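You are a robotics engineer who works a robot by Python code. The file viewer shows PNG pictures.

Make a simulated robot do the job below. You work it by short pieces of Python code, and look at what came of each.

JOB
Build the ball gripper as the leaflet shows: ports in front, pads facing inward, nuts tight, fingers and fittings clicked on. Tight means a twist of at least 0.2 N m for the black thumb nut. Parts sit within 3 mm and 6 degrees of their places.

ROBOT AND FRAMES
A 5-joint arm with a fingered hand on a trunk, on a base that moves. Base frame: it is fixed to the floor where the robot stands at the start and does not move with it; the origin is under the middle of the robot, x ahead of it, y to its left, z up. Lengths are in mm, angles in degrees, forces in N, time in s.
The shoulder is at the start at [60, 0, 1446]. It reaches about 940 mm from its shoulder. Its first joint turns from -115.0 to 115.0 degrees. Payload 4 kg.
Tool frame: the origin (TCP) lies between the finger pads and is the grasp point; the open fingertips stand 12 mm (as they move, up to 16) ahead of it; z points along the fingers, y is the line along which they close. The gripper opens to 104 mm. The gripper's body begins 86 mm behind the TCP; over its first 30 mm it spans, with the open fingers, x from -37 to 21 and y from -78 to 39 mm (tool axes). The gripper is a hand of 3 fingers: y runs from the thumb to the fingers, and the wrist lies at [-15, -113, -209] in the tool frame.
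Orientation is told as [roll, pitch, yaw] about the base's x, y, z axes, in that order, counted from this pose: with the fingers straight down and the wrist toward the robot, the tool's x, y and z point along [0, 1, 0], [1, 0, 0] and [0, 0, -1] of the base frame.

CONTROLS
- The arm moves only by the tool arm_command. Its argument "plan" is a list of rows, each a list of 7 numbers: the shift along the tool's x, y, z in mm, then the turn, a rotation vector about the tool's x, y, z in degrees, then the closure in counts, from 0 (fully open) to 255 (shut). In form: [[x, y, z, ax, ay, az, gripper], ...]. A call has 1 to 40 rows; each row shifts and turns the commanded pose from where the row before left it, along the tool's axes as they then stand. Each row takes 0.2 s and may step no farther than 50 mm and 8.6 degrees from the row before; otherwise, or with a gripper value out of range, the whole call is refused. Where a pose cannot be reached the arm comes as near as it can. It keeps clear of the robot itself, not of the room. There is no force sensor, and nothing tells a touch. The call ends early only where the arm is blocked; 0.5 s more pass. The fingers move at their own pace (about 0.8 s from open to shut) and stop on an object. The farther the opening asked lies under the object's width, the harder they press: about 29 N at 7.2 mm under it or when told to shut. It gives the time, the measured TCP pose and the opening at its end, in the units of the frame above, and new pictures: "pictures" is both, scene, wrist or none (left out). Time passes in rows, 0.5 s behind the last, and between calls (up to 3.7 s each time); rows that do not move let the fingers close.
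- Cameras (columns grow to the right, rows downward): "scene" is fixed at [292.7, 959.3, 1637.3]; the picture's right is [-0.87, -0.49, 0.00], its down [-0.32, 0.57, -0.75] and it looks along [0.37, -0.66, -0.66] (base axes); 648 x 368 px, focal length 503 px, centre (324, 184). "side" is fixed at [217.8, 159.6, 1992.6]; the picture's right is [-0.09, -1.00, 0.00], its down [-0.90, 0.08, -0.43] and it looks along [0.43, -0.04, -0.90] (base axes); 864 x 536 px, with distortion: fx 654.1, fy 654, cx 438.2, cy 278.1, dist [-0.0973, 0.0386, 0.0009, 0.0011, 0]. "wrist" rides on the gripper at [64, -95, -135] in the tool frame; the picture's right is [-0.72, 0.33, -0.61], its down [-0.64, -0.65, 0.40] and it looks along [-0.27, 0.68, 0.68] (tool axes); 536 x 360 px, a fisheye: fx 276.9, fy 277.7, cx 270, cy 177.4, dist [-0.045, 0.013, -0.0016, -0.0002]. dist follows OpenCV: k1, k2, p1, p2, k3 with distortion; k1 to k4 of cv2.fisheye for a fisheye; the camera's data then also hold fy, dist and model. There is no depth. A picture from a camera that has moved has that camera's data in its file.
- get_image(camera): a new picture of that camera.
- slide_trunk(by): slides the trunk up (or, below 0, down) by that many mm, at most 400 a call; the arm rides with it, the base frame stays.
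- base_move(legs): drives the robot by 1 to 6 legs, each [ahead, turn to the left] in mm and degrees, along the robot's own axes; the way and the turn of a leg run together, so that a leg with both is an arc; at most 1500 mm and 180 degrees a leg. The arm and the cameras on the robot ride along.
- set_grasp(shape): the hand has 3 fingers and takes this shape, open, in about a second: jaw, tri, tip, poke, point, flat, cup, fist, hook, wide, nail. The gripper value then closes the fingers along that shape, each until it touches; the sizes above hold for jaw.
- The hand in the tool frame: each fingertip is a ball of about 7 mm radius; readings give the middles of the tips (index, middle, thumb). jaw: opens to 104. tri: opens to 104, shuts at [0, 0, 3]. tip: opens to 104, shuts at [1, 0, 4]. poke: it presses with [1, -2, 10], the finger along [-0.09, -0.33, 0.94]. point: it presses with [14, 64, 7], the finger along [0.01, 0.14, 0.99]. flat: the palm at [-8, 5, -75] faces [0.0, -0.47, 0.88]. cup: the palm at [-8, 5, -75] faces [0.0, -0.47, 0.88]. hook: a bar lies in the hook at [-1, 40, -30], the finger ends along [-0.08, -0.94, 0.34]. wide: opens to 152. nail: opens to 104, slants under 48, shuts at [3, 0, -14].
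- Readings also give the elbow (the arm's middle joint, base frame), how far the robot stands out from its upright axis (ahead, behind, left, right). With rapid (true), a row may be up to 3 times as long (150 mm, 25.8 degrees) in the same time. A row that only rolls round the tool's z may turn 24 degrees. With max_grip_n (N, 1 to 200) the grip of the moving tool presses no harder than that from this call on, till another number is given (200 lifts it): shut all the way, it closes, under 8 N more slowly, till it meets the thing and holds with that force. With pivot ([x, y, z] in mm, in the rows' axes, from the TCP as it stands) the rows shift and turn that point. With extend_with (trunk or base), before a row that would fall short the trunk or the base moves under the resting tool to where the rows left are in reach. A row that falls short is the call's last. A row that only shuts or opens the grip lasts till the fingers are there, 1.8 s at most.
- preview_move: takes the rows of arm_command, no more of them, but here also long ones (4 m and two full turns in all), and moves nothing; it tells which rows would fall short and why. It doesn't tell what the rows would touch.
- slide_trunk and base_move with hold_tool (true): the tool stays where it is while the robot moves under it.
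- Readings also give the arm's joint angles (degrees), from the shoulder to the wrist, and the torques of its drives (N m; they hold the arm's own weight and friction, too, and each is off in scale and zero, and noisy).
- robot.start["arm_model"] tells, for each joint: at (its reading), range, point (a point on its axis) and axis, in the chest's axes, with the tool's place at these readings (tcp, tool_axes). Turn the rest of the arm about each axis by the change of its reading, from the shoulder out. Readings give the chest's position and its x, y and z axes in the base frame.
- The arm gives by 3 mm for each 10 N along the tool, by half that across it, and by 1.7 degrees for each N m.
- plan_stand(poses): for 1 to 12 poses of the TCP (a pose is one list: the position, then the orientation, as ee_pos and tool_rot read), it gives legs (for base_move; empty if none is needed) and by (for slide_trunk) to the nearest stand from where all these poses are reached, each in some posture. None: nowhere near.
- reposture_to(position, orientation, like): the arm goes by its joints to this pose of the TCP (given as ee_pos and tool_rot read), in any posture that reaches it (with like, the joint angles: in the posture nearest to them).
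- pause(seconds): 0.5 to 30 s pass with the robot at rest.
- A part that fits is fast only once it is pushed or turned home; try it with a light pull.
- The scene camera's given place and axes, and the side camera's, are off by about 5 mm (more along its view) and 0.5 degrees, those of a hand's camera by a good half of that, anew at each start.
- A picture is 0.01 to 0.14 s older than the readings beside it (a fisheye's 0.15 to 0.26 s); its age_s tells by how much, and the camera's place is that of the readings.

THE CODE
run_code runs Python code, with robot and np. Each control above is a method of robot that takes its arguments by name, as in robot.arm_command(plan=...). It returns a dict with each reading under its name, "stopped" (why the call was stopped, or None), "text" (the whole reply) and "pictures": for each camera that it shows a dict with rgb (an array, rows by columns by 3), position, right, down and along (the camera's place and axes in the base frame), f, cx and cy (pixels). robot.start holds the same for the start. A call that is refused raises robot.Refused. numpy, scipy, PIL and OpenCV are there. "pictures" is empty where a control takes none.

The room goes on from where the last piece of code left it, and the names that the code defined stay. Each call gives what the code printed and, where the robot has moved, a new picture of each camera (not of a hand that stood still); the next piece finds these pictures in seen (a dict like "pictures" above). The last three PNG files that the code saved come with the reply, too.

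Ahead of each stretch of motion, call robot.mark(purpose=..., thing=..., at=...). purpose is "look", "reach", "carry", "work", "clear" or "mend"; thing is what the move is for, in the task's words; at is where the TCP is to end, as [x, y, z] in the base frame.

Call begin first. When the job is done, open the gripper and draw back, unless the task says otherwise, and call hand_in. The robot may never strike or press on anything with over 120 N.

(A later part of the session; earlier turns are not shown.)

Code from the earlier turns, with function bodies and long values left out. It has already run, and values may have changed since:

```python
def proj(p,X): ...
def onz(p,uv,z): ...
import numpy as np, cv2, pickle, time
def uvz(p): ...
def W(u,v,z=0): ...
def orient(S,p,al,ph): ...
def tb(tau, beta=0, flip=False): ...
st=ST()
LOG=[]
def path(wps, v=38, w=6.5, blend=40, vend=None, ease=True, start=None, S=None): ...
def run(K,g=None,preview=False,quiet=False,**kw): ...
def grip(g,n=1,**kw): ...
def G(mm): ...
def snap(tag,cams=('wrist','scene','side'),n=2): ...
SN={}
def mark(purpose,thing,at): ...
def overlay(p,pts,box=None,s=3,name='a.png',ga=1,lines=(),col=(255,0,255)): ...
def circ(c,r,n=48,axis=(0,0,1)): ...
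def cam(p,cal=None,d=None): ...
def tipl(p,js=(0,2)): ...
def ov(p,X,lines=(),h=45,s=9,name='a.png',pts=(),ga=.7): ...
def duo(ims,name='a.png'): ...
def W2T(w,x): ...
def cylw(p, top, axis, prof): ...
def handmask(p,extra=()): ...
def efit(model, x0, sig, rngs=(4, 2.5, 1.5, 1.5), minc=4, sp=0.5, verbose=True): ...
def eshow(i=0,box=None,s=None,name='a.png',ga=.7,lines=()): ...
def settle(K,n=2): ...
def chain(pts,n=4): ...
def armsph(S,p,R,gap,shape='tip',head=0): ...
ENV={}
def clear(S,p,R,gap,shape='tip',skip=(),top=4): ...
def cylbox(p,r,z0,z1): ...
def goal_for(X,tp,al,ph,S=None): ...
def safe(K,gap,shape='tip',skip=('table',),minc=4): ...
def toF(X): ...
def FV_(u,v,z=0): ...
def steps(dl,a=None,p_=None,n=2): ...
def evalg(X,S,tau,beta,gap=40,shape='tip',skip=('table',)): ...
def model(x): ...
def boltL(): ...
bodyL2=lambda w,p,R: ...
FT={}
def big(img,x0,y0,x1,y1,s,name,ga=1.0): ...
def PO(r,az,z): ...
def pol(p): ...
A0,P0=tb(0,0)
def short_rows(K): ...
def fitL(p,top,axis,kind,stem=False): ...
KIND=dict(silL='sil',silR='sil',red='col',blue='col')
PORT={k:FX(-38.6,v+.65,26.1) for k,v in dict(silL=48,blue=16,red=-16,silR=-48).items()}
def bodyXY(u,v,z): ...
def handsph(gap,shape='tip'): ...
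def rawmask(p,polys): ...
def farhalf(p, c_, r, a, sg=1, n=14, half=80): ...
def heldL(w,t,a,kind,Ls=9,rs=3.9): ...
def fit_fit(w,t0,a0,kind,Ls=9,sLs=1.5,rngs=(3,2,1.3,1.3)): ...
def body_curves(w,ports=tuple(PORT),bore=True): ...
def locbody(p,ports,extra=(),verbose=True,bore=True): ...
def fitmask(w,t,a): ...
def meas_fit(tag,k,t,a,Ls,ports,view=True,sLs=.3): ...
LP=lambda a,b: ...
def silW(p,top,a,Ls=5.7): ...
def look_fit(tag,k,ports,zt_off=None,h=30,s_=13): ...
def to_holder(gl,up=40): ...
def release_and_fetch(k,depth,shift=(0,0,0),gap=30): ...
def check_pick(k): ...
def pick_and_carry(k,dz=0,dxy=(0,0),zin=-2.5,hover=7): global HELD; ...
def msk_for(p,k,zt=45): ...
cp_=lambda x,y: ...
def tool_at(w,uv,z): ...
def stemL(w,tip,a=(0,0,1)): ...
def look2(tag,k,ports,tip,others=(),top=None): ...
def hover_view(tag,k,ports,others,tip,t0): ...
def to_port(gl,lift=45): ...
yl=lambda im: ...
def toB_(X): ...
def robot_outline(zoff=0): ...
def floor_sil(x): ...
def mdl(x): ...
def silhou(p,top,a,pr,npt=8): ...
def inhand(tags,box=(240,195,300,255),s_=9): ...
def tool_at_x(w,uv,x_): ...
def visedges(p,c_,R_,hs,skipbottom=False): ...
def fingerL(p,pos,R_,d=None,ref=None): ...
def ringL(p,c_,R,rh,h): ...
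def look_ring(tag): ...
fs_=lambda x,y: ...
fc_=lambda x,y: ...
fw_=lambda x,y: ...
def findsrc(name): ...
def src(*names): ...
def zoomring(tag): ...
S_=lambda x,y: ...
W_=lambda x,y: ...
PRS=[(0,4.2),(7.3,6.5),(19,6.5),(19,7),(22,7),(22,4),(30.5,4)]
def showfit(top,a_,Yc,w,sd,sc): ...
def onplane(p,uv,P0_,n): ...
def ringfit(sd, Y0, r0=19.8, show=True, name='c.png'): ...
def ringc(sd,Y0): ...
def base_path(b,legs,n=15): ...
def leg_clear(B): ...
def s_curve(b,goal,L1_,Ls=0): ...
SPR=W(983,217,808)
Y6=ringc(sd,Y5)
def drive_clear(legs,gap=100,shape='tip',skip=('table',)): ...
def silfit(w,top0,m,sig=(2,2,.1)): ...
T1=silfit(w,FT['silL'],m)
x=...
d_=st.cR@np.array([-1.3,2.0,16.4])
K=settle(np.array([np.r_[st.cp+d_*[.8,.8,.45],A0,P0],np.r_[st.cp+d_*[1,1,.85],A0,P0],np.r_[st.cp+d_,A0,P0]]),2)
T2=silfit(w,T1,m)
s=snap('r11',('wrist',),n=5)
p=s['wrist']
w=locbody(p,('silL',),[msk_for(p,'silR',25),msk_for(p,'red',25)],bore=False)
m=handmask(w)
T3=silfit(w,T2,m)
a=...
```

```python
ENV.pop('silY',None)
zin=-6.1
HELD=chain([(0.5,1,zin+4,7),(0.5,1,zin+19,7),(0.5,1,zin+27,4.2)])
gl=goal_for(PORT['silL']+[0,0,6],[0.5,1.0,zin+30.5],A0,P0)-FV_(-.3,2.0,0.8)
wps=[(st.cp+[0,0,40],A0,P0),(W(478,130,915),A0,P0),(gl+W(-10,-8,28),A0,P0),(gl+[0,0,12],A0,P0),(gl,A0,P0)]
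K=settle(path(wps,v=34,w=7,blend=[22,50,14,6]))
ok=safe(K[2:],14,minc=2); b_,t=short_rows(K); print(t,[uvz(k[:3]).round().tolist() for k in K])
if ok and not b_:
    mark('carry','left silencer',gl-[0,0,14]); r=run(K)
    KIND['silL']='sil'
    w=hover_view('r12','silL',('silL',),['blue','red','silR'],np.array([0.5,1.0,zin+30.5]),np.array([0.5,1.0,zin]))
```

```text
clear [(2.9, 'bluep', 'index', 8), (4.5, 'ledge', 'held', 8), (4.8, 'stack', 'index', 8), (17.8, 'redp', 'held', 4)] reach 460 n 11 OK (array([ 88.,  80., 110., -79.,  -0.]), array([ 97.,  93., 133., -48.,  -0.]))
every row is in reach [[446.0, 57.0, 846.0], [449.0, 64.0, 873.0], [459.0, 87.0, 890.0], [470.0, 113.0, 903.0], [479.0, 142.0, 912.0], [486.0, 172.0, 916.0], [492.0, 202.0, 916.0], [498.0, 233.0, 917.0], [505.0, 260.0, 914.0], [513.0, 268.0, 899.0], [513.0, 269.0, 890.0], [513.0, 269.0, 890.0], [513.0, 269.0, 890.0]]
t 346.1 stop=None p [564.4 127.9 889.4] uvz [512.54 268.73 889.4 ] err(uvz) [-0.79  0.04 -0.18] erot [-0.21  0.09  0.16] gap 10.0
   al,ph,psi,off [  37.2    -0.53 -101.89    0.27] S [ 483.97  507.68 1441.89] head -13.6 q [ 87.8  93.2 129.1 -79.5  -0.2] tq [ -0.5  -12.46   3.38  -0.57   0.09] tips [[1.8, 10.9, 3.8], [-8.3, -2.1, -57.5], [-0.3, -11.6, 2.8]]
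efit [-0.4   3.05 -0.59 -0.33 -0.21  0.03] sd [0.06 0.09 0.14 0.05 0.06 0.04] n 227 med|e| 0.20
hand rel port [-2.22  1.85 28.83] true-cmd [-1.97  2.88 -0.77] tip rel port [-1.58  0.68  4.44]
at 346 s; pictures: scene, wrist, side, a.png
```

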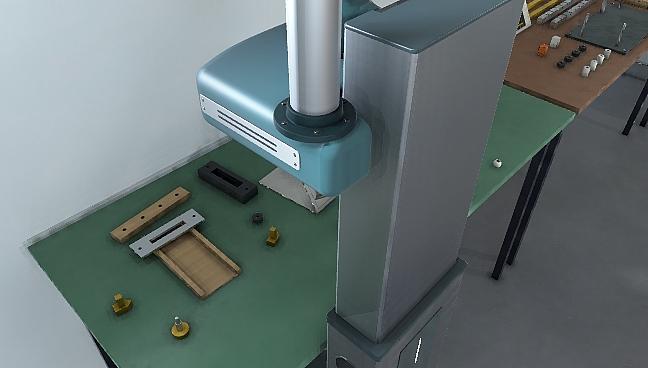

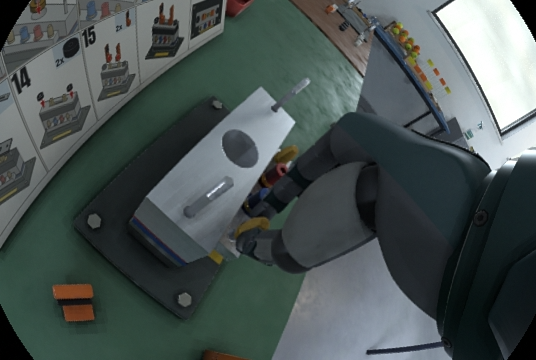

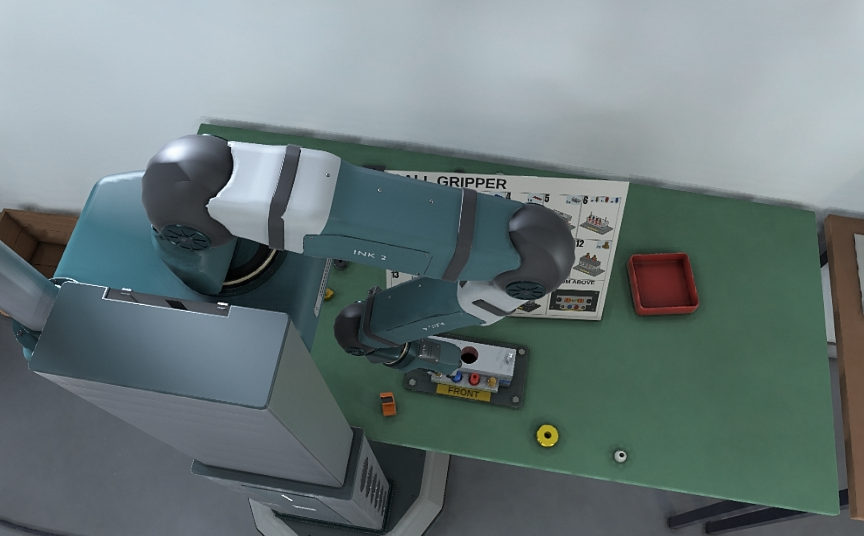

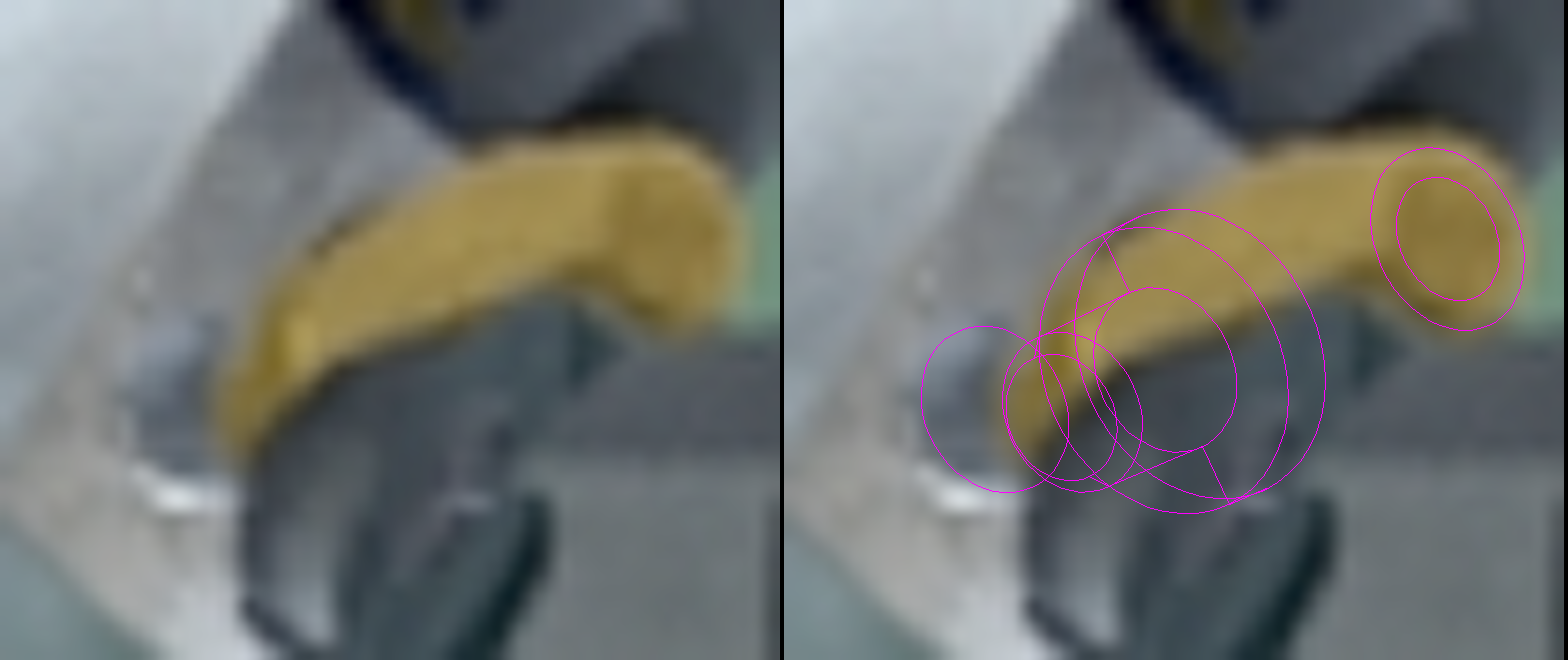

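```python
tipL=np.array([0.7,1.0,zin+30.5])
mark('work','left silencer',st.cp+FV_(1.4,-.7,-7.5))
r=run(steps([(1.4,-.7,-1.5),(1.4,-.7,-4),(1.4,-.7,-6),(1.4,-.7,-7.5)]))
w,e=look2('r13','silL',('silL',),tipL,['blue','red','silR'])
```

```text
t 347.4 stop=None p [565.5 127.8 881.3] uvz [513.62 268.91 881.3 ] err(uvz) [-1.11  0.92 -0.78] erot [-0.19 -0.16 -0.08] gap 10.0
   al,ph,psi,off [  37.2    -0.35 -101.72    0.39] S [ 483.78  507.62 1441.9 ] head -13.6 q [ 87.5  94.3 127.6 -79.1   0.2] tq [ -0.42 -11.66   2.99  -0.66   0.07] tips [[1.8, 10.9, 3.8], [-8.3, -2.1, -57.5], [-0.3, -11.6, 2.8]]
hand rel port [ 0.1   0.58 20.98] tip rel port [ 1.   -0.56 -3.41] true-cmd [-1.05  2.31 -1.12] tq6 -0.66
at 347 s; pictures: scene, wrist, side, a.png
```

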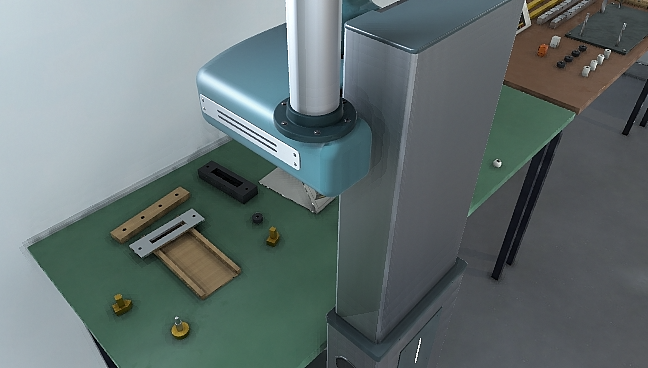

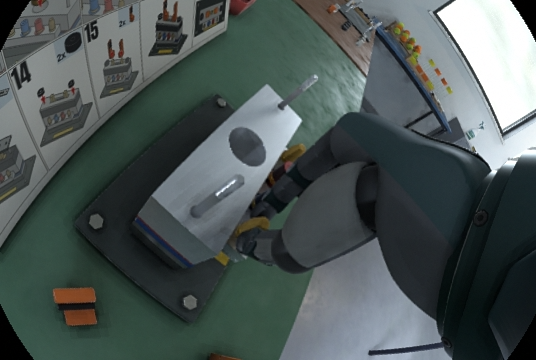

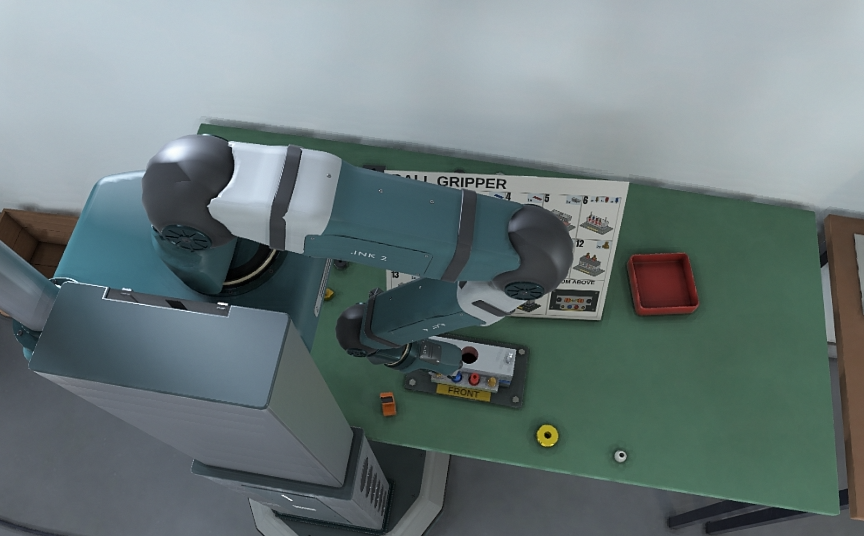

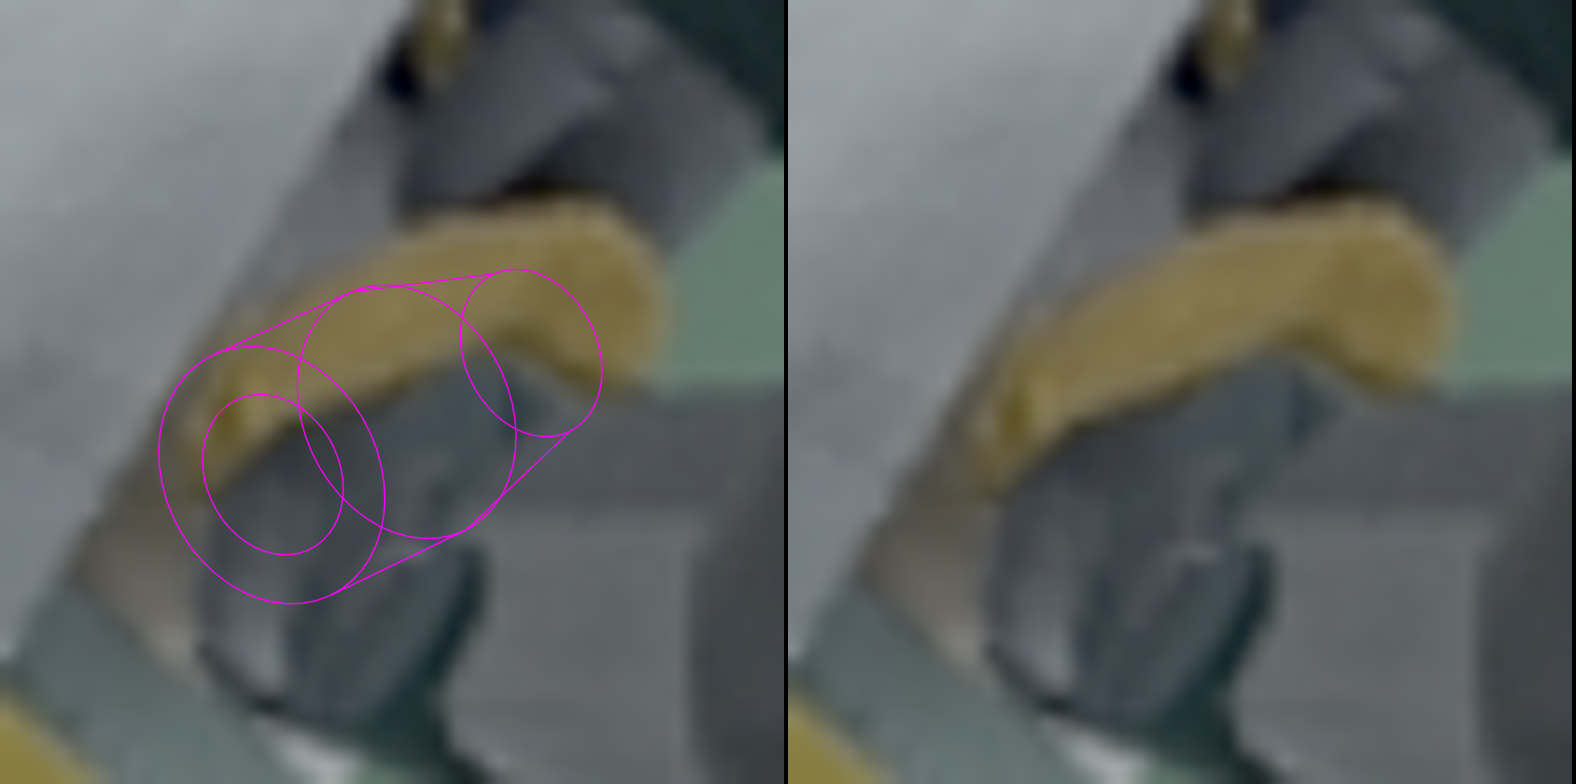

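```python
for i,l in enumerate(LOG):
    for k in PORT:
        e=toF(l['cp'])-toF(PORT[k])
        if np.abs(e[:2]).max()<8 and e[2]<26 and l['clock']>150: print(i,k,l['clock'],'cmd',e.round(1),'read',(toF(np.array(l['ee_pos']))-toF(PORT[k])).round(1),'tq',np.array(l['joint torques'])[[0,3,5]],'gap',l['finger_gap'])
```

```text
69 silR 175.4 cmd [-4.2  0.5 20.1] read [-3.7  0.6 23.7] tq [-0.8   0.94  0.09] gap 9.8
70 silR 176.3 cmd [-3.8  0.9 15.6] read [-3.6  1.1 21.9] tq [-1.22  1.56  1.16] gap 9.4
71 silR 177.6 cmd [-3.8  0.9 24.1] read [-3.3  1.5 23.7] tq [-0.88  0.89 -0.72] gap 4.2
72 silR 180.0 cmd [-2.2  0.9 20.9] read [-2.6  2.2 21. ] tq [-0.34  0.82 -0.59] gap 8.5
76 silR 185.3 cmd [ 0.3 -2.1 23.1] read [ 1.7  0.3 25.7] tq [-0.34  0.87 -0.25] gap 5.2
77 silR 186.8 cmd [-1.4 -4.2 21.9] read [-0.1 -2.8 23.4] tq [-0.28  0.27 -0.76] gap 5.2
78 silR 188.0 cmd [-0.7  0.  17.4] read [ 0.2  0.1 18.8] tq [-0.59  2.16 -0.04] gap 5.3
79 silR 189.1 cmd [-0.7  0.8 10.4] read [-0.1  0.5 15.5] tq [-0.81  3.02  1.46] gap 5.1
80 silR 190.1 cmd [-0.7  0.8 19.9] read [-1.8  2.1 19.8] tq [-0.35  2.78 -0.29] gap 4.8
81 silR 190.8 cmd [-0.7 -0.2 23.4] read [-0.   0.3 20.4] tq [-0.73  2.09 -0.48] gap 4.7
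82 silR 191.7 cmd [-0.7 -0.2 21.4] read [ 0.5  1.  20.5] tq [-0.11  0.78 -0.71] gap 25.0
87 red 206.4 cmd [-1.2 -3.9 21.7] read [-0.  -2.5 24.3] tq [-0.53  1.55 -0.72] gap 4.6
88 red 207.4 cmd [-0.2 -1.1 15.7] read [ 0.1 -0.  16.9] tq [ 0.3   1.15 -0.19] gap 4.5
89 red 208.6 cmd [-0.2 -0.6  7.2] read [-0.5 -2.  13. ] tq [-0.13  1.58  1.34] gap 6.3
90 red 209.8 cmd [-0.2 -0.6 20.7] read [-0.8 -0.8 22.4] tq [-0.38  1.89 -0.34] gap 6.2
91 red 210.8 cmd [-0.2  0.6 19.7] read [-0.3  0.6 19.6] tq [-0.49  1.42 -0.58] gap 19.3
92 red 211.4 cmd [-0.2 -0.9 21.7] read [ 1.2 -0.8 20.7] tq [-0.25  0.96 -0.54] gap 18.8
93 red 212.7 cmd [-0.2 -0.9 21.7] read [ 1.2 -1.4 20.6] tq [-0.56  2.34 -0.36] gap 5.8
94 red 213.9 cmd [-0.2 -0.1  8.7] read [ 1.3 -1.1 17.3] tq [-0.86  2.57  1.81] gap 6.3
95 red 215.3 cmd [-0.2 -0.1 22.2] read [ 0.3  1.2 20.4] tq [-0.11  3.31 -0.41] gap 6.2
96 red 216.2 cmd [ 0.3 -2.1 23. ] read [ 0.6 -0.2 20.9] tq [ 0.52  1.71 -0.92] gap 5.7
97 red 217.1 cmd [ 0.3  0.9 21. ] read [-0.4  2.7 20.7] tq [-0.58  1.26 -0.61] gap 22.7
102 blue 231.8 cmd [ 2.  -2.4 24.1] read [ 2.  -1.7 24.3] tq [-0.49  1.71 -0.66] gap 10.2
103 blue 233.1 cmd [ 1.5 -2.4 19.1] read [ 1.8 -2.1 21.3] tq [-0.49  1.26 -0.59] gap 10.3
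104 blue 234.2 cmd [ 1.5 -1.7  7.3] read [ 3.5 -1.9 14.8] tq [0.86 0.64 1.19] gap 11.0
105 blue 235.5 cmd [ 0.  -2.9 21.8] read [ 2.8 -2.7 21.3] tq [ 2.39  1.78 -1.12] gap 9.5
106 blue 236.6 cmd [ 0.  -2.1 20.3] read [ 0.  -3.2 20.8] tq [-0.13  1.82 -0.66] gap 16.9
107 blue 237.8 cmd [-0.7  1.2 20.3] read [-1.3  1.1 20.3] tq [ 0.17  1.39 -0.6 ] gap 25.1
108 blue 238.8 cmd [-0.7 -2.  20.3] read [-0.5 -3.1 20.5] tq [-0.24  1.64 -0.7 ] gap 19.1
109 blue 240.1 cmd [-0.7 -2.  20.3] read [-0.4 -3.6 20.1] tq [-0.49  1.97 -0.4 ] gap 8.7
110 blue 241.4 cmd [-0.7 -1.2  7.5] read [-1.7 -1.4 11.5] tq [-0.24  1.4   0.93] gap 8.6
111 blue 242.7 cmd [-0.7 -2.5 19. ] read [-1.4 -1.1 17. ] tq [-0.7   1.87 -1.29] gap 8.7
112 blue 244.1 cmd [-0.7  1.5 24. ] read [ 0.1  1.  24.9] tq [-0.35  1.91 -0.6 ] gap 21.9
146 silL 347.4 cmd [ 1.1 -1.7 22.1] read [ 0.  -0.8 21.3] tq [-0.42  2.99 -0.66] gap 10.0
at 347 s; pictures: none, as the robot has not moved
```

```python
mark('work','left silencer',st.cp+FV_(-.9,.8,-6))
r=run(steps([(-.6,.4,-3),(-.9,.7,-6),(-.9,.8,-9),(-.9,.8,-12),(-.9,.8,-14.3)]),max_grip_n=21)
w,e=look2('r14','silL',('silL',),tipL,['blue','red','silR'])
```

```text
t 349.0 stop=None p [564.8 128.6 873.2] uvz [512.74 269.5  873.2 ] err(uvz) [-1.09  0.72  5.42] erot [-0.49 -0.13  0.04] gap 8.6
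   al,ph,psi,off [  37.5    -0.2  -101.62    0.28] S [ 482.84  508.83 1442.72] head -13.6 q [ 87.6  95.7 126.  -79.1   0.1] tq [-0.43 -7.88  1.11  1.46 -0.08] tips [[1.8, 10.9, 3.8], [-8.3, -2.1, -57.5], [-0.3, -10.6, 2.4]]
hand rel port [-0.57  1.04 12.85] tip rel port [  0.28  -0.28 -11.53] true-cmd [-0.82  1.97  5.05] tq6 1.46
at 349 s; pictures: scene, wrist, side, a.png
```

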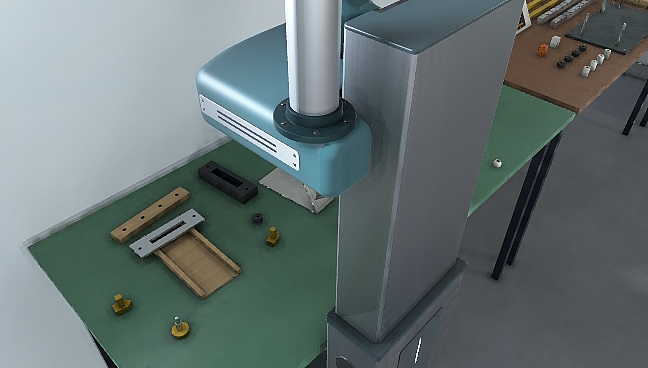

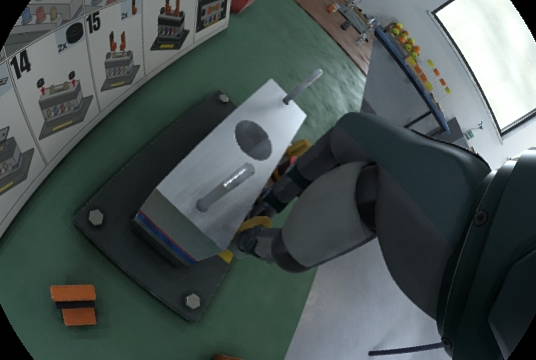

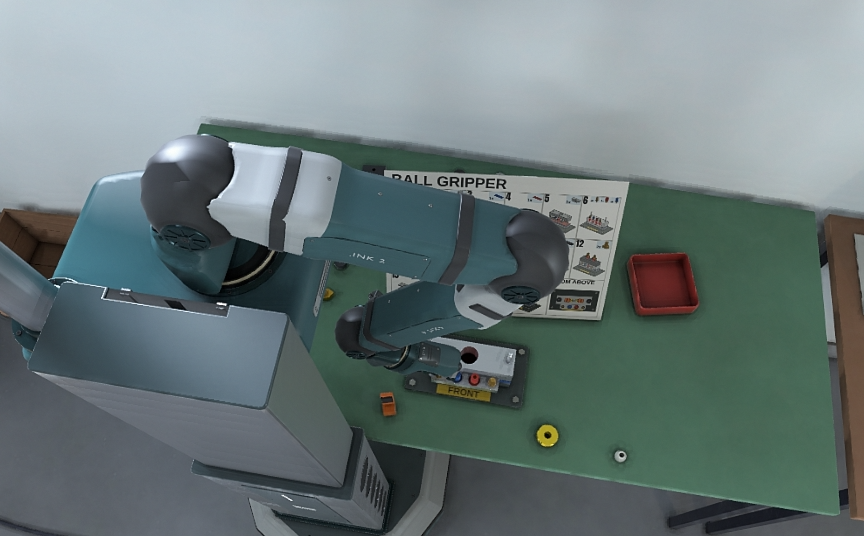

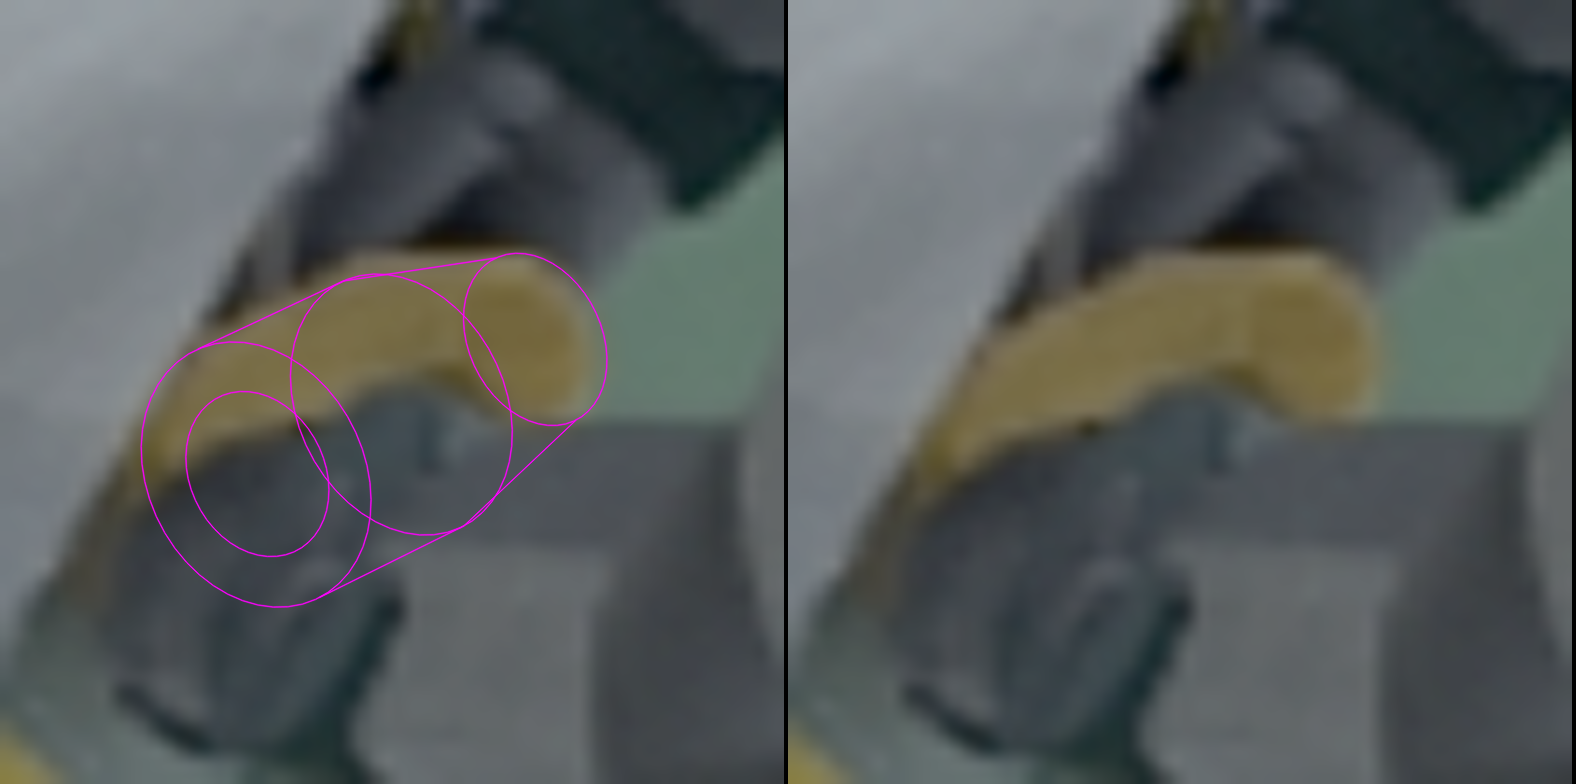

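```python
mark('work','left silencer',st.cp+FV_(0,-1,8))
r=run(steps([(0,-.3,4),(0,-.7,8),(0,-1,11.5)]),max_grip_n=12)
w,e=look2('r15','silL',('silL',),tipL,['blue','red','silR'])
```

```text
t 350.0 stop=None p [566.1 127.2 876.7] uvz [514.36 268.49 876.7 ] err(uvz) [ 0.53  0.7  -2.58] erot [ 0.1  -0.01  0.14] gap 7.6
   al,ph,psi,off [  36.9     0.41 -100.93   -0.06] S [ 482.62  506.9  1441.72] head -13.6 q [ 87.5  94.7 126.8 -78.5   0.2] tq [ -0.92 -12.9    2.78  -1.16   0.14] tips [[1.8, 10.9, 3.8], [-8.2, -3.0, -58.5], [-0.1, -11.5, 2.8]]
hand rel port [-0.36  0.43 15.57] tip rel port [ 0.63 -0.63 -8.82] true-cmd [-0.6   2.36 -3.73] tq6 -1.16
at 350 s; pictures: scene, wrist, side, a.png
```

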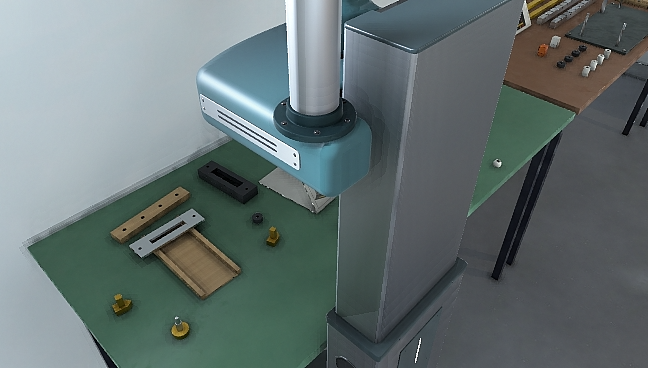

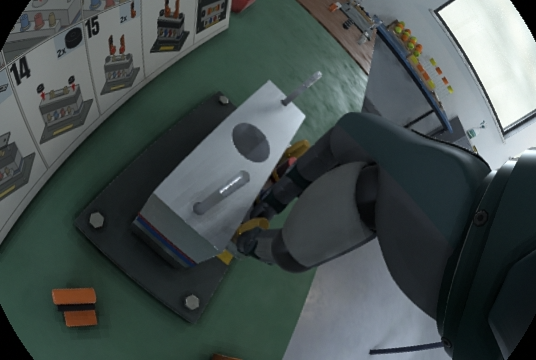

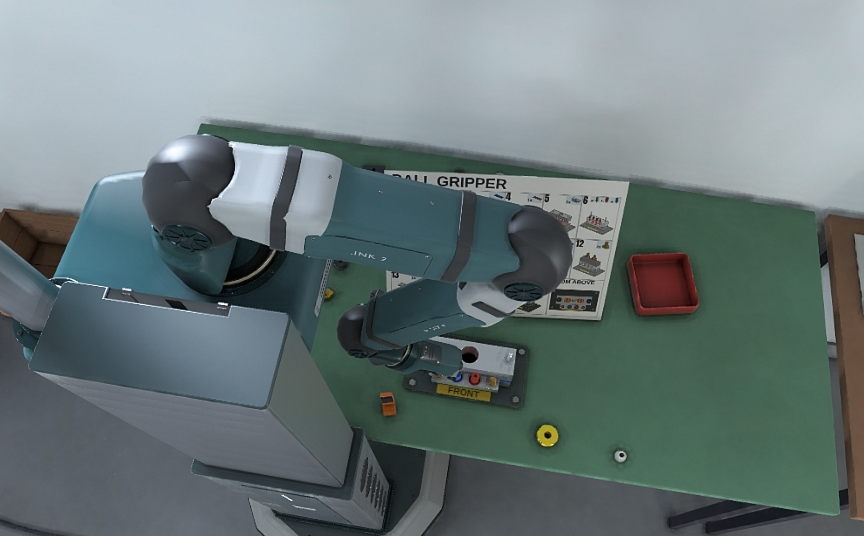

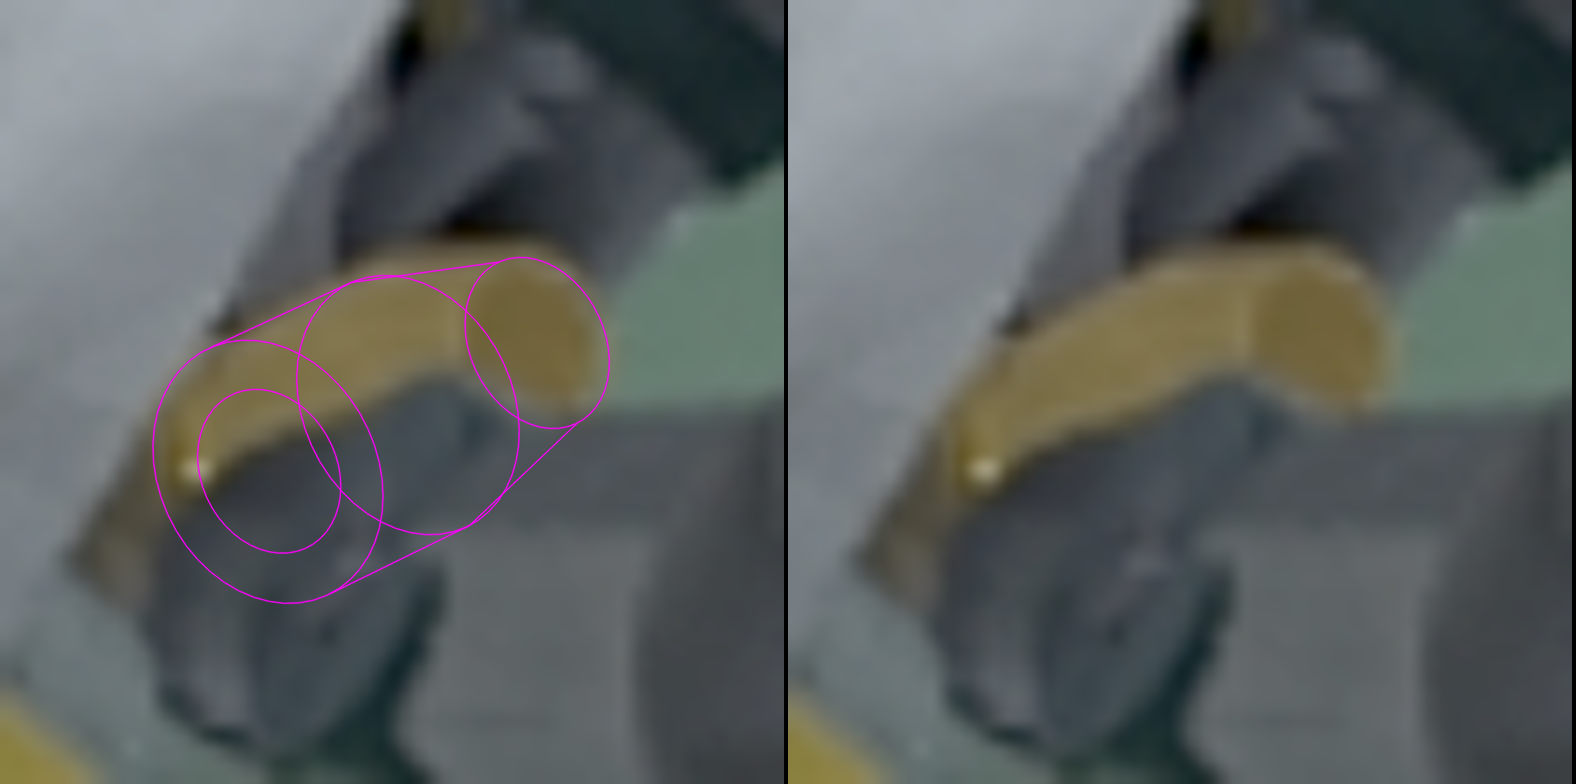

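```python
HELD=None
ENV['silLp']=cylbox(PORT['silL'],6,860,882)
src('drawsph')
for tau in (-30,-20,-10,0,10,20,30,40):
    print(tau,[(beta,[(x_[0],x_[1][:4],x_[2][:4]) for x_ in evalg(SPR,st.S,tau,beta,gap=45)[0][:2]]) for beta in (0,5,8)])
p=cam(SN['r9']['side']); P,I=armsph(p['S'],p['tp'],p['tR'],30,'tip',st.head)
L=[]
for k,v in P.items():
    for x_ in v: L.append(circ(x_[:3],x_[3],24,axis=x_[:3]-p['position']))
im1=overlay(p,[],(380,200,640,470),3,None,1,L)
p=cam(SN['r6']['side']); P,I=armsph(p['S'],p['tp'],p['tR'],22,'tip',st.head)
L=[]
for k,v in P.items():
    for x_ in v: L.append(circ(x_[:3],x_[3],24,axis=x_[:3]-p['position']))
im2=overlay(p,[],(360,380,600,536),3,None,1,L)
duo([im1,im2])
```

```text
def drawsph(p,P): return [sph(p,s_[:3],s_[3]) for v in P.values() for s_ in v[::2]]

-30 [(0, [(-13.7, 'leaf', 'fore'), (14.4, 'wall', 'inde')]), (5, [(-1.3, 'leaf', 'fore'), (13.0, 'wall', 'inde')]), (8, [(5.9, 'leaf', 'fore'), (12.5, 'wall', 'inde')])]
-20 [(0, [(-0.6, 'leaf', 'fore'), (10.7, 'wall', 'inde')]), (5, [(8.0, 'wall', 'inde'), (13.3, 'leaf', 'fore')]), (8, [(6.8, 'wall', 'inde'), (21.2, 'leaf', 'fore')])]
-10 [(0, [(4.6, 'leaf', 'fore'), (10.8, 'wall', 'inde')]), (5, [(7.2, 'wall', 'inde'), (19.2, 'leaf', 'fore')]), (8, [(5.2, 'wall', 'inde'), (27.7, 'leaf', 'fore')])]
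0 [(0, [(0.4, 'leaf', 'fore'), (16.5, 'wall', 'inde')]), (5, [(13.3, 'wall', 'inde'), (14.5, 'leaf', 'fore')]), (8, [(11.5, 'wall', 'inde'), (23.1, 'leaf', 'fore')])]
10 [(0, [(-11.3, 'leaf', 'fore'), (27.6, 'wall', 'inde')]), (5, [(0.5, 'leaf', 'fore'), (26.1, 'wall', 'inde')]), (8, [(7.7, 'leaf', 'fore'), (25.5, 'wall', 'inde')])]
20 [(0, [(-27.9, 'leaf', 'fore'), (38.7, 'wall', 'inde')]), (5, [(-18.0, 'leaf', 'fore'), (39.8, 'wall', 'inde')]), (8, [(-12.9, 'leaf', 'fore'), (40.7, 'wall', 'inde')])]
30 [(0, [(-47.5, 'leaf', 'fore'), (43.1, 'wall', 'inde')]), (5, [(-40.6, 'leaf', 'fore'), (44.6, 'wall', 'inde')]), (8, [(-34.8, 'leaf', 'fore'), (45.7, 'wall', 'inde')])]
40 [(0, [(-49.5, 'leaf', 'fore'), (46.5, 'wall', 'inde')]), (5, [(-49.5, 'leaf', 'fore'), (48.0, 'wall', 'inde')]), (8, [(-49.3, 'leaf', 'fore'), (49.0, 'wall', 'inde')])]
at 350 s; pictures: a.png
```

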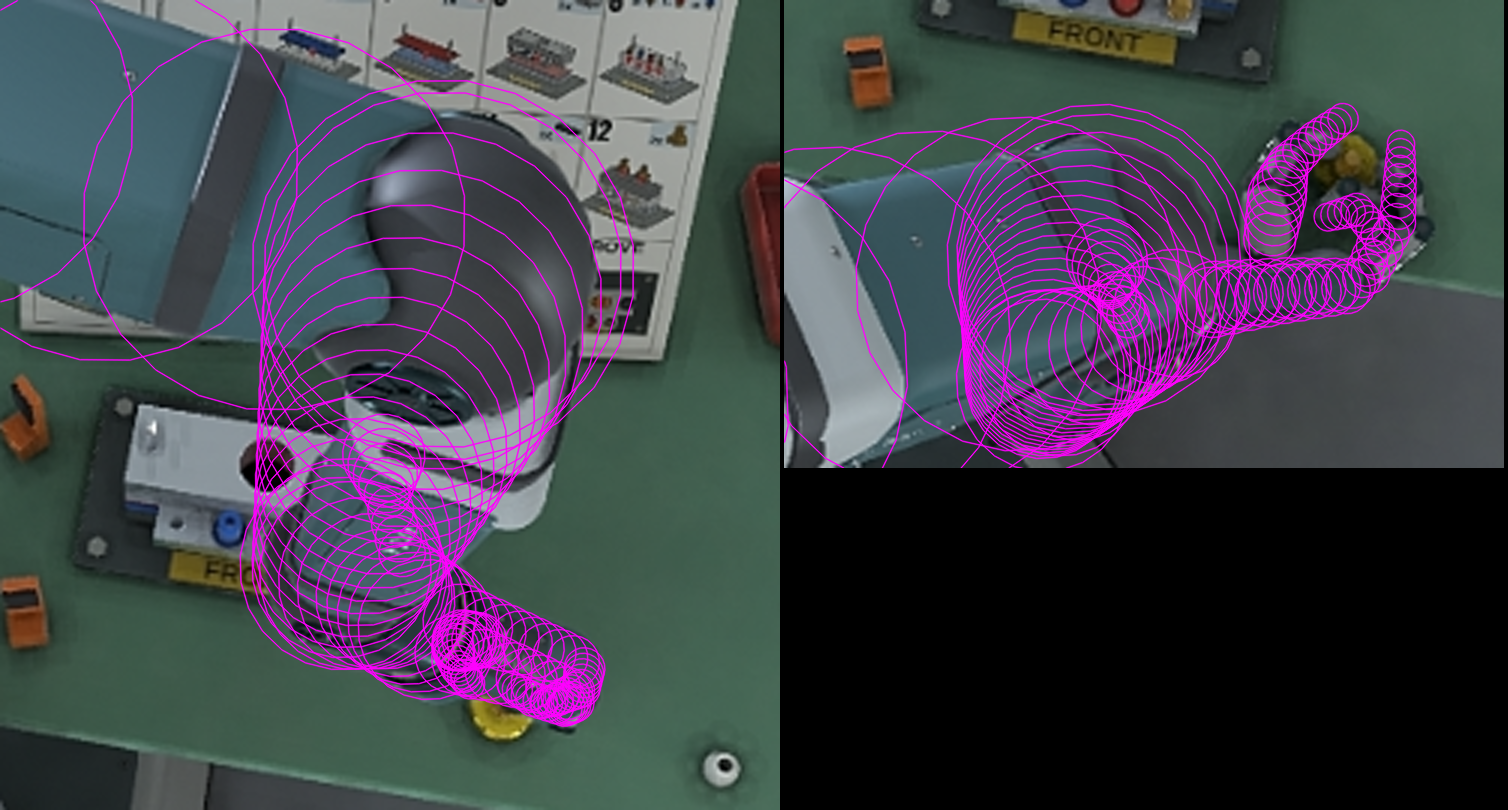

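```python
aS,pS=tb(0,5)
glS=goal_for(SPR,[1,0,5],aS,pS); print(uvz(glS),pol(glS),aS,pS)
for dz in (0,40,80,120,160,200,260):
    R,_=orient(st.S,glS+[0,0,dz],aS,pS); print(dz,clear(st.S,glS+[0,0,dz],R,50,'tip',('table',),3)[0])
p0=st.cp.copy()
wps=[(p0+FV_(-3,0,55),A0,P0),(PO(290,-68,1010),A0,P0),(PO(345,-50,1100),A0-2,P0),(PO(500,-33,1125),A0,P0),(glS+FV_(-8,4,200),aS,pS),(glS+FV_(0,0,75),aS,pS)]
K=settle(path(wps,v=48,w=7.8,blend=[25,80,80,80,70]))
ok=safe(K[1:],50,minc=4,skip=('table','silLp','bluep','stack','ledge')); b_,t=short_rows(K); print(t,len(K))
```

```text
[982.85 215.92 812.98] [578.7  -30.19 812.98] 32.0 -0.0
0 [(12.1, 'wall', 'index'), (14.5, 'leaflet', 'fore'), (282.8, 'nut1', 'cam')]
40 [(12.1, 'wall', 'index'), (26.5, 'leaflet', 'wrist'), (304.8, 'nut1', 'cam')]
80 [(12.1, 'wall', 'index'), (40.1, 'leaflet', 'wrist'), (330.0, 'nut1', 'cam')]
120 [(12.1, 'wall', 'index'), (66.5, 'leaflet', 'wrist'), (350.0, 'nut1', 'thumb')]
160 [(12.1, 'wall', 'index'), (88.8, 'leaflet', 'wrist'), (365.4, 'nut1', 'thumb')]
200 [(12.1, 'wall', 'index'), (111.2, 'leaflet', 'wrist'), (383.9, 'nut1', 'thumb')]
260 [(12.1, 'wall', 'index'), (122.8, 'leaflet', 'thumb'), (414.1, 'stack', 'thumb')]
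clear [(12.1, 'wall', 'index', 16), (24.6, 'studL', 'thumb', 0), (31.3, 'leaflet', 'index', 7), (51.2, 'redp', 'index', 0)] reach 589 n 19 NOT OK (array([ 33.,  41.,  77., -79.,  -0.]), array([ 86.,  85., 147., -15.,   0.]))
would fall short: row 6 (row 6: joint 3 at its end (1 is at the shoulder); short by 12.0 mm and 1.0 degrees; another posture of the arm reaches the last pose; with extend_with the robot looks for a place from which the rows are in reach) 20
at 350 s; pictures: scene, wrist, side
```

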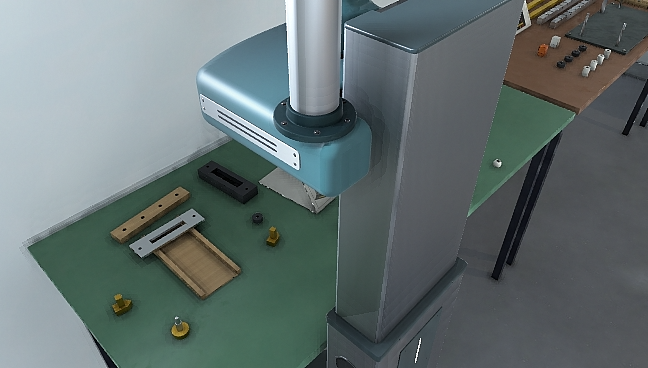

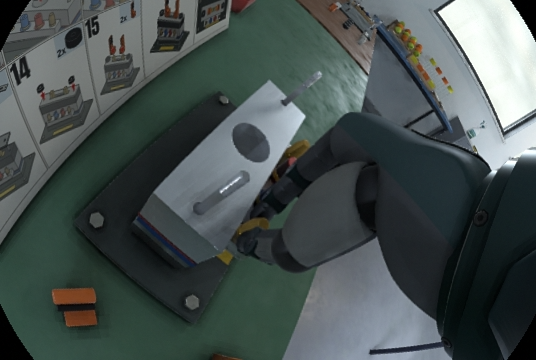

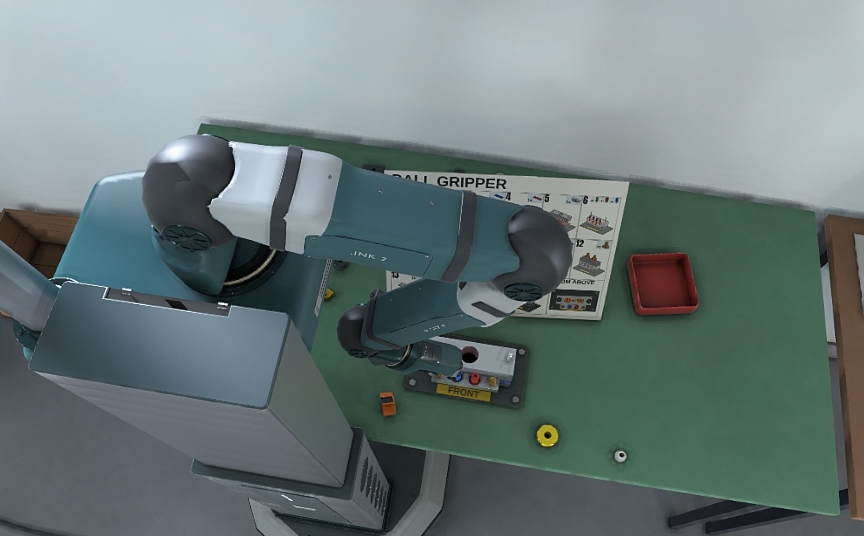

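```python
p0=st.cp.copy()
rel=np.array([np.r_[p0+FV_(0,.5,-2.5),A0,P0]]*3)
wps=[(p0+FV_(-3,0,55),A0,P0),(PO(325,-72,1010),A0,P0),(PO(410,-52,1105),A0,P0),(PO(500,-35,1120),A0,P0),(glS+FV_(-20,10,200),aS,pS),(glS+FV_(-14,7,80),aS,pS)]
K1=settle(path(wps,v=48,w=7.8,blend=[25,80,80,80,70],start=rel[-1]))
K=np.vstack([rel,K1])
ok=safe(K1[2:],50,minc=4,skip=('table','silLp','bluep','stack','ledge')); b_,t=short_rows(K); print(t,len(K))
gs=[255,G(20),G(20),G(20),G(20)]+list(np.linspace(G(20),G(50),8))+[G(50)]*(len(K)-13)
print([uvz(k[:3]).round().tolist() for k in K[:8]])
if ok and not b_:
    mark('clear','left silencer',K[4,:3]); r=run(K[:5],g=gs[:5],quiet=True) if False else None
```

```text
clear [(26.2, 'wall', 'index', 15), (29.5, 'leaflet', 'wrist', 15), (31.8, 'studL', 'thumb', 0), (53.7, 'studR', 'index', 0)] reach 573 n 18 OK (array([ 33.,  42.,  82., -73.,  -0.]), array([ 82.,  83., 141., -17.,  -0.]))
every row is in reach 23
[[514.0, 268.0, 877.0], [514.0, 268.0, 877.0], [514.0, 268.0, 877.0], [513.0, 268.0, 898.0], [517.0, 262.0, 938.0], [542.0, 237.0, 967.0], [571.0, 215.0, 995.0], [605.0, 200.0, 1022.0]]
at 350 s; pictures: scene, wrist, side
```

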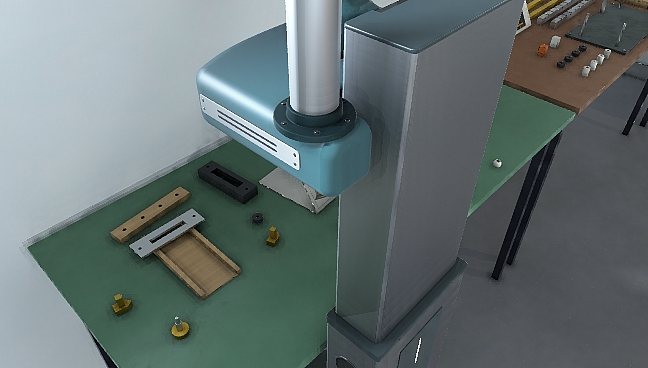

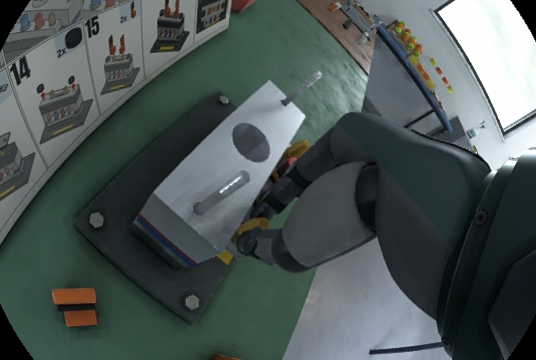

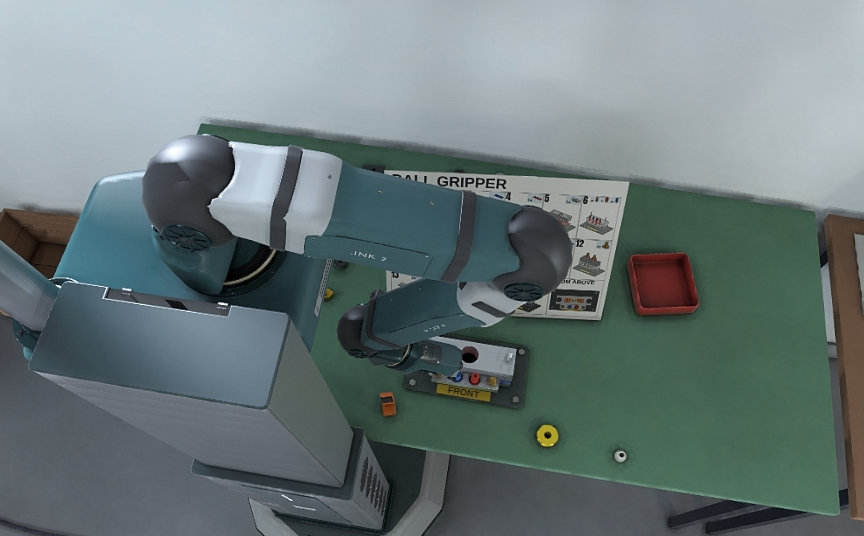

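```python
mark('clear','left silencer',rel[-1,:3]); r=run(rel[:2],g=[255,G(20)])
if st.gap>14:
    gs=[G(20),G(20)]+list(np.linspace(G(20),G(50),8))+[G(50)]*(len(K1)-10)
    mark('reach','spring',glS); r=run(K1,g=gs)
    s=snap('s1',n=5)
```

```text
t 351.5 stop=None p [565.6 129.  875.4] uvz [513.41 270.1  875.4 ] err(uvz) [-0.42  1.81 -1.38] erot [ 0.11 -0.19 -0.24] gap 20.1
   al,ph,psi,off [  36.9    -0.07 -101.54    0.3 ] S [ 483.04  508.06 1441.61] head -13.6 q [ 87.5  95.1 126.7 -78.7   0.2] tq [ -0.43 -12.99   1.3   -0.94   0.08] tips [[2.1, 15.2, 2.6], [-8.2, -3.0, -58.5], [-0.1, -16.5, 2.4]]
t 355.7 stop=None p [991.5 -31.4 893.2] uvz [966.24 224.6  893.2 ] err(uvz) [-2.61  1.69  0.22] erot [0.02 0.22 0.06] gap 48.8
   al,ph,psi,off [ 31.8   -0.03 -46.76  -0.1 ] S [ 483.07  507.55 1441.61] head -13.6 q [ 33.2  83.2  82.4 -17.5  -0.1] tq [ -0.32 -18.79  -3.41  -0.6    0.04] tips [[-0.2, 32.0, 3.5], [-8.6, -2.8, -46.9], [0.4, -32.9, 3.0]]
at 356 s; pictures: scene, wrist, side
```

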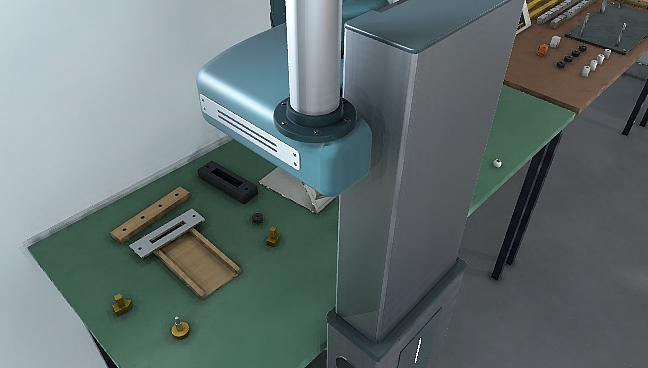

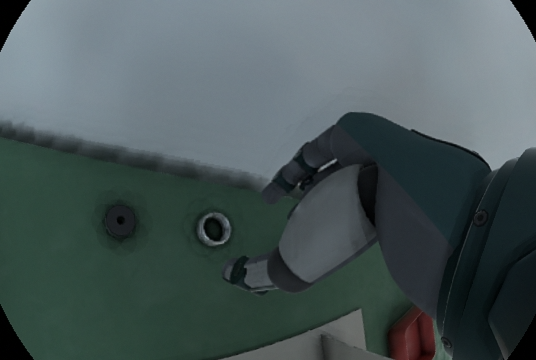

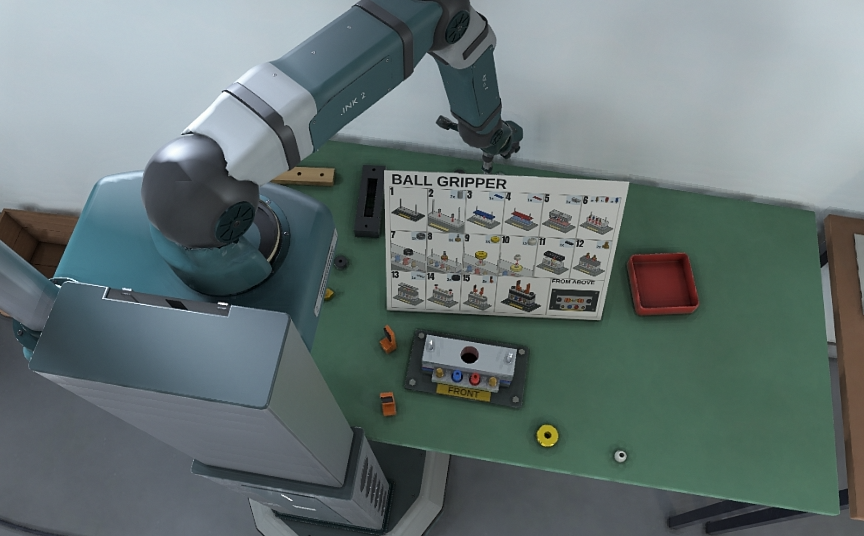

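```python
w=cam(s['wrist']); sd=cam(s['side'])
a=w['rgb'][200:260,184:244]; b=w['rgb'][190:250,90:150]
f_=lambda a,sc_=14,mx=130:cv2.resize((np.clip(a/mx,0,1)**.7*255).astype(np.uint8),None,fx=sc_,fy=sc_,interpolation=cv2.INTER_CUBIC)
duo([f_(a),f_(b,mx=90)])
for z in (810,814,818): print(z,uvz(onz(w,np.array([214,229.]),z)),uvz(onz(w,np.array([120,221.]),z)))
print(uvz(w['position']))
print([uvz(onz(w,np.array(p_,float),799.8)).round(1) for p_ in [(10,138),(100,161),(200,180),(250,190)]])
# leaflet panels 7..10 from the best earlier wrist picture
best=[]
for t_,s_ in SN.items():
    if 'wrist' in s_:
        c_=cam(s_['wrist']); X=W(728,330,925); q_=proj(c_,X)[0]; d_=np.linalg.norm(X-c_['position'])
        if 30<q_[0]<500 and 30<q_[1]<330 and (X-c_['position'])@c_['along']>0: best.append((round(d_),t_,q_.round().tolist()))
print(sorted(best)[:8])
```

```text
810 [981.98 217.37 810.  ] [977.64 304.12 810.  ]
814 [981.04 219.21 814.  ] [976.78 304.43 814.  ]
818 [980.1  221.05 818.  ] [975.92 304.75 818.  ]
[ 928.61  321.95 1037.44]
[array([1032.5,  428. ,  799.8]), array([1030.1,  329.9,  799.8]), array([1031.8,  228.7,  799.8]), array([1031.5,  170.1,  799.8])]
[(285, 'b1', [380.0, 199.0]), (299, 'a10', [372.0, 61.0]), (299, 'a8', [369.0, 62.0]), (299, 'a9', [372.0, 61.0]), (301, 'a11', [371.0, 63.0]), (301, 'd10', [258.0, 31.0]), (304, 'c9', [247.0, 35.0]), (306, 'd7', [247.0, 36.0])]
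at 356 s; pictures: a.png
```

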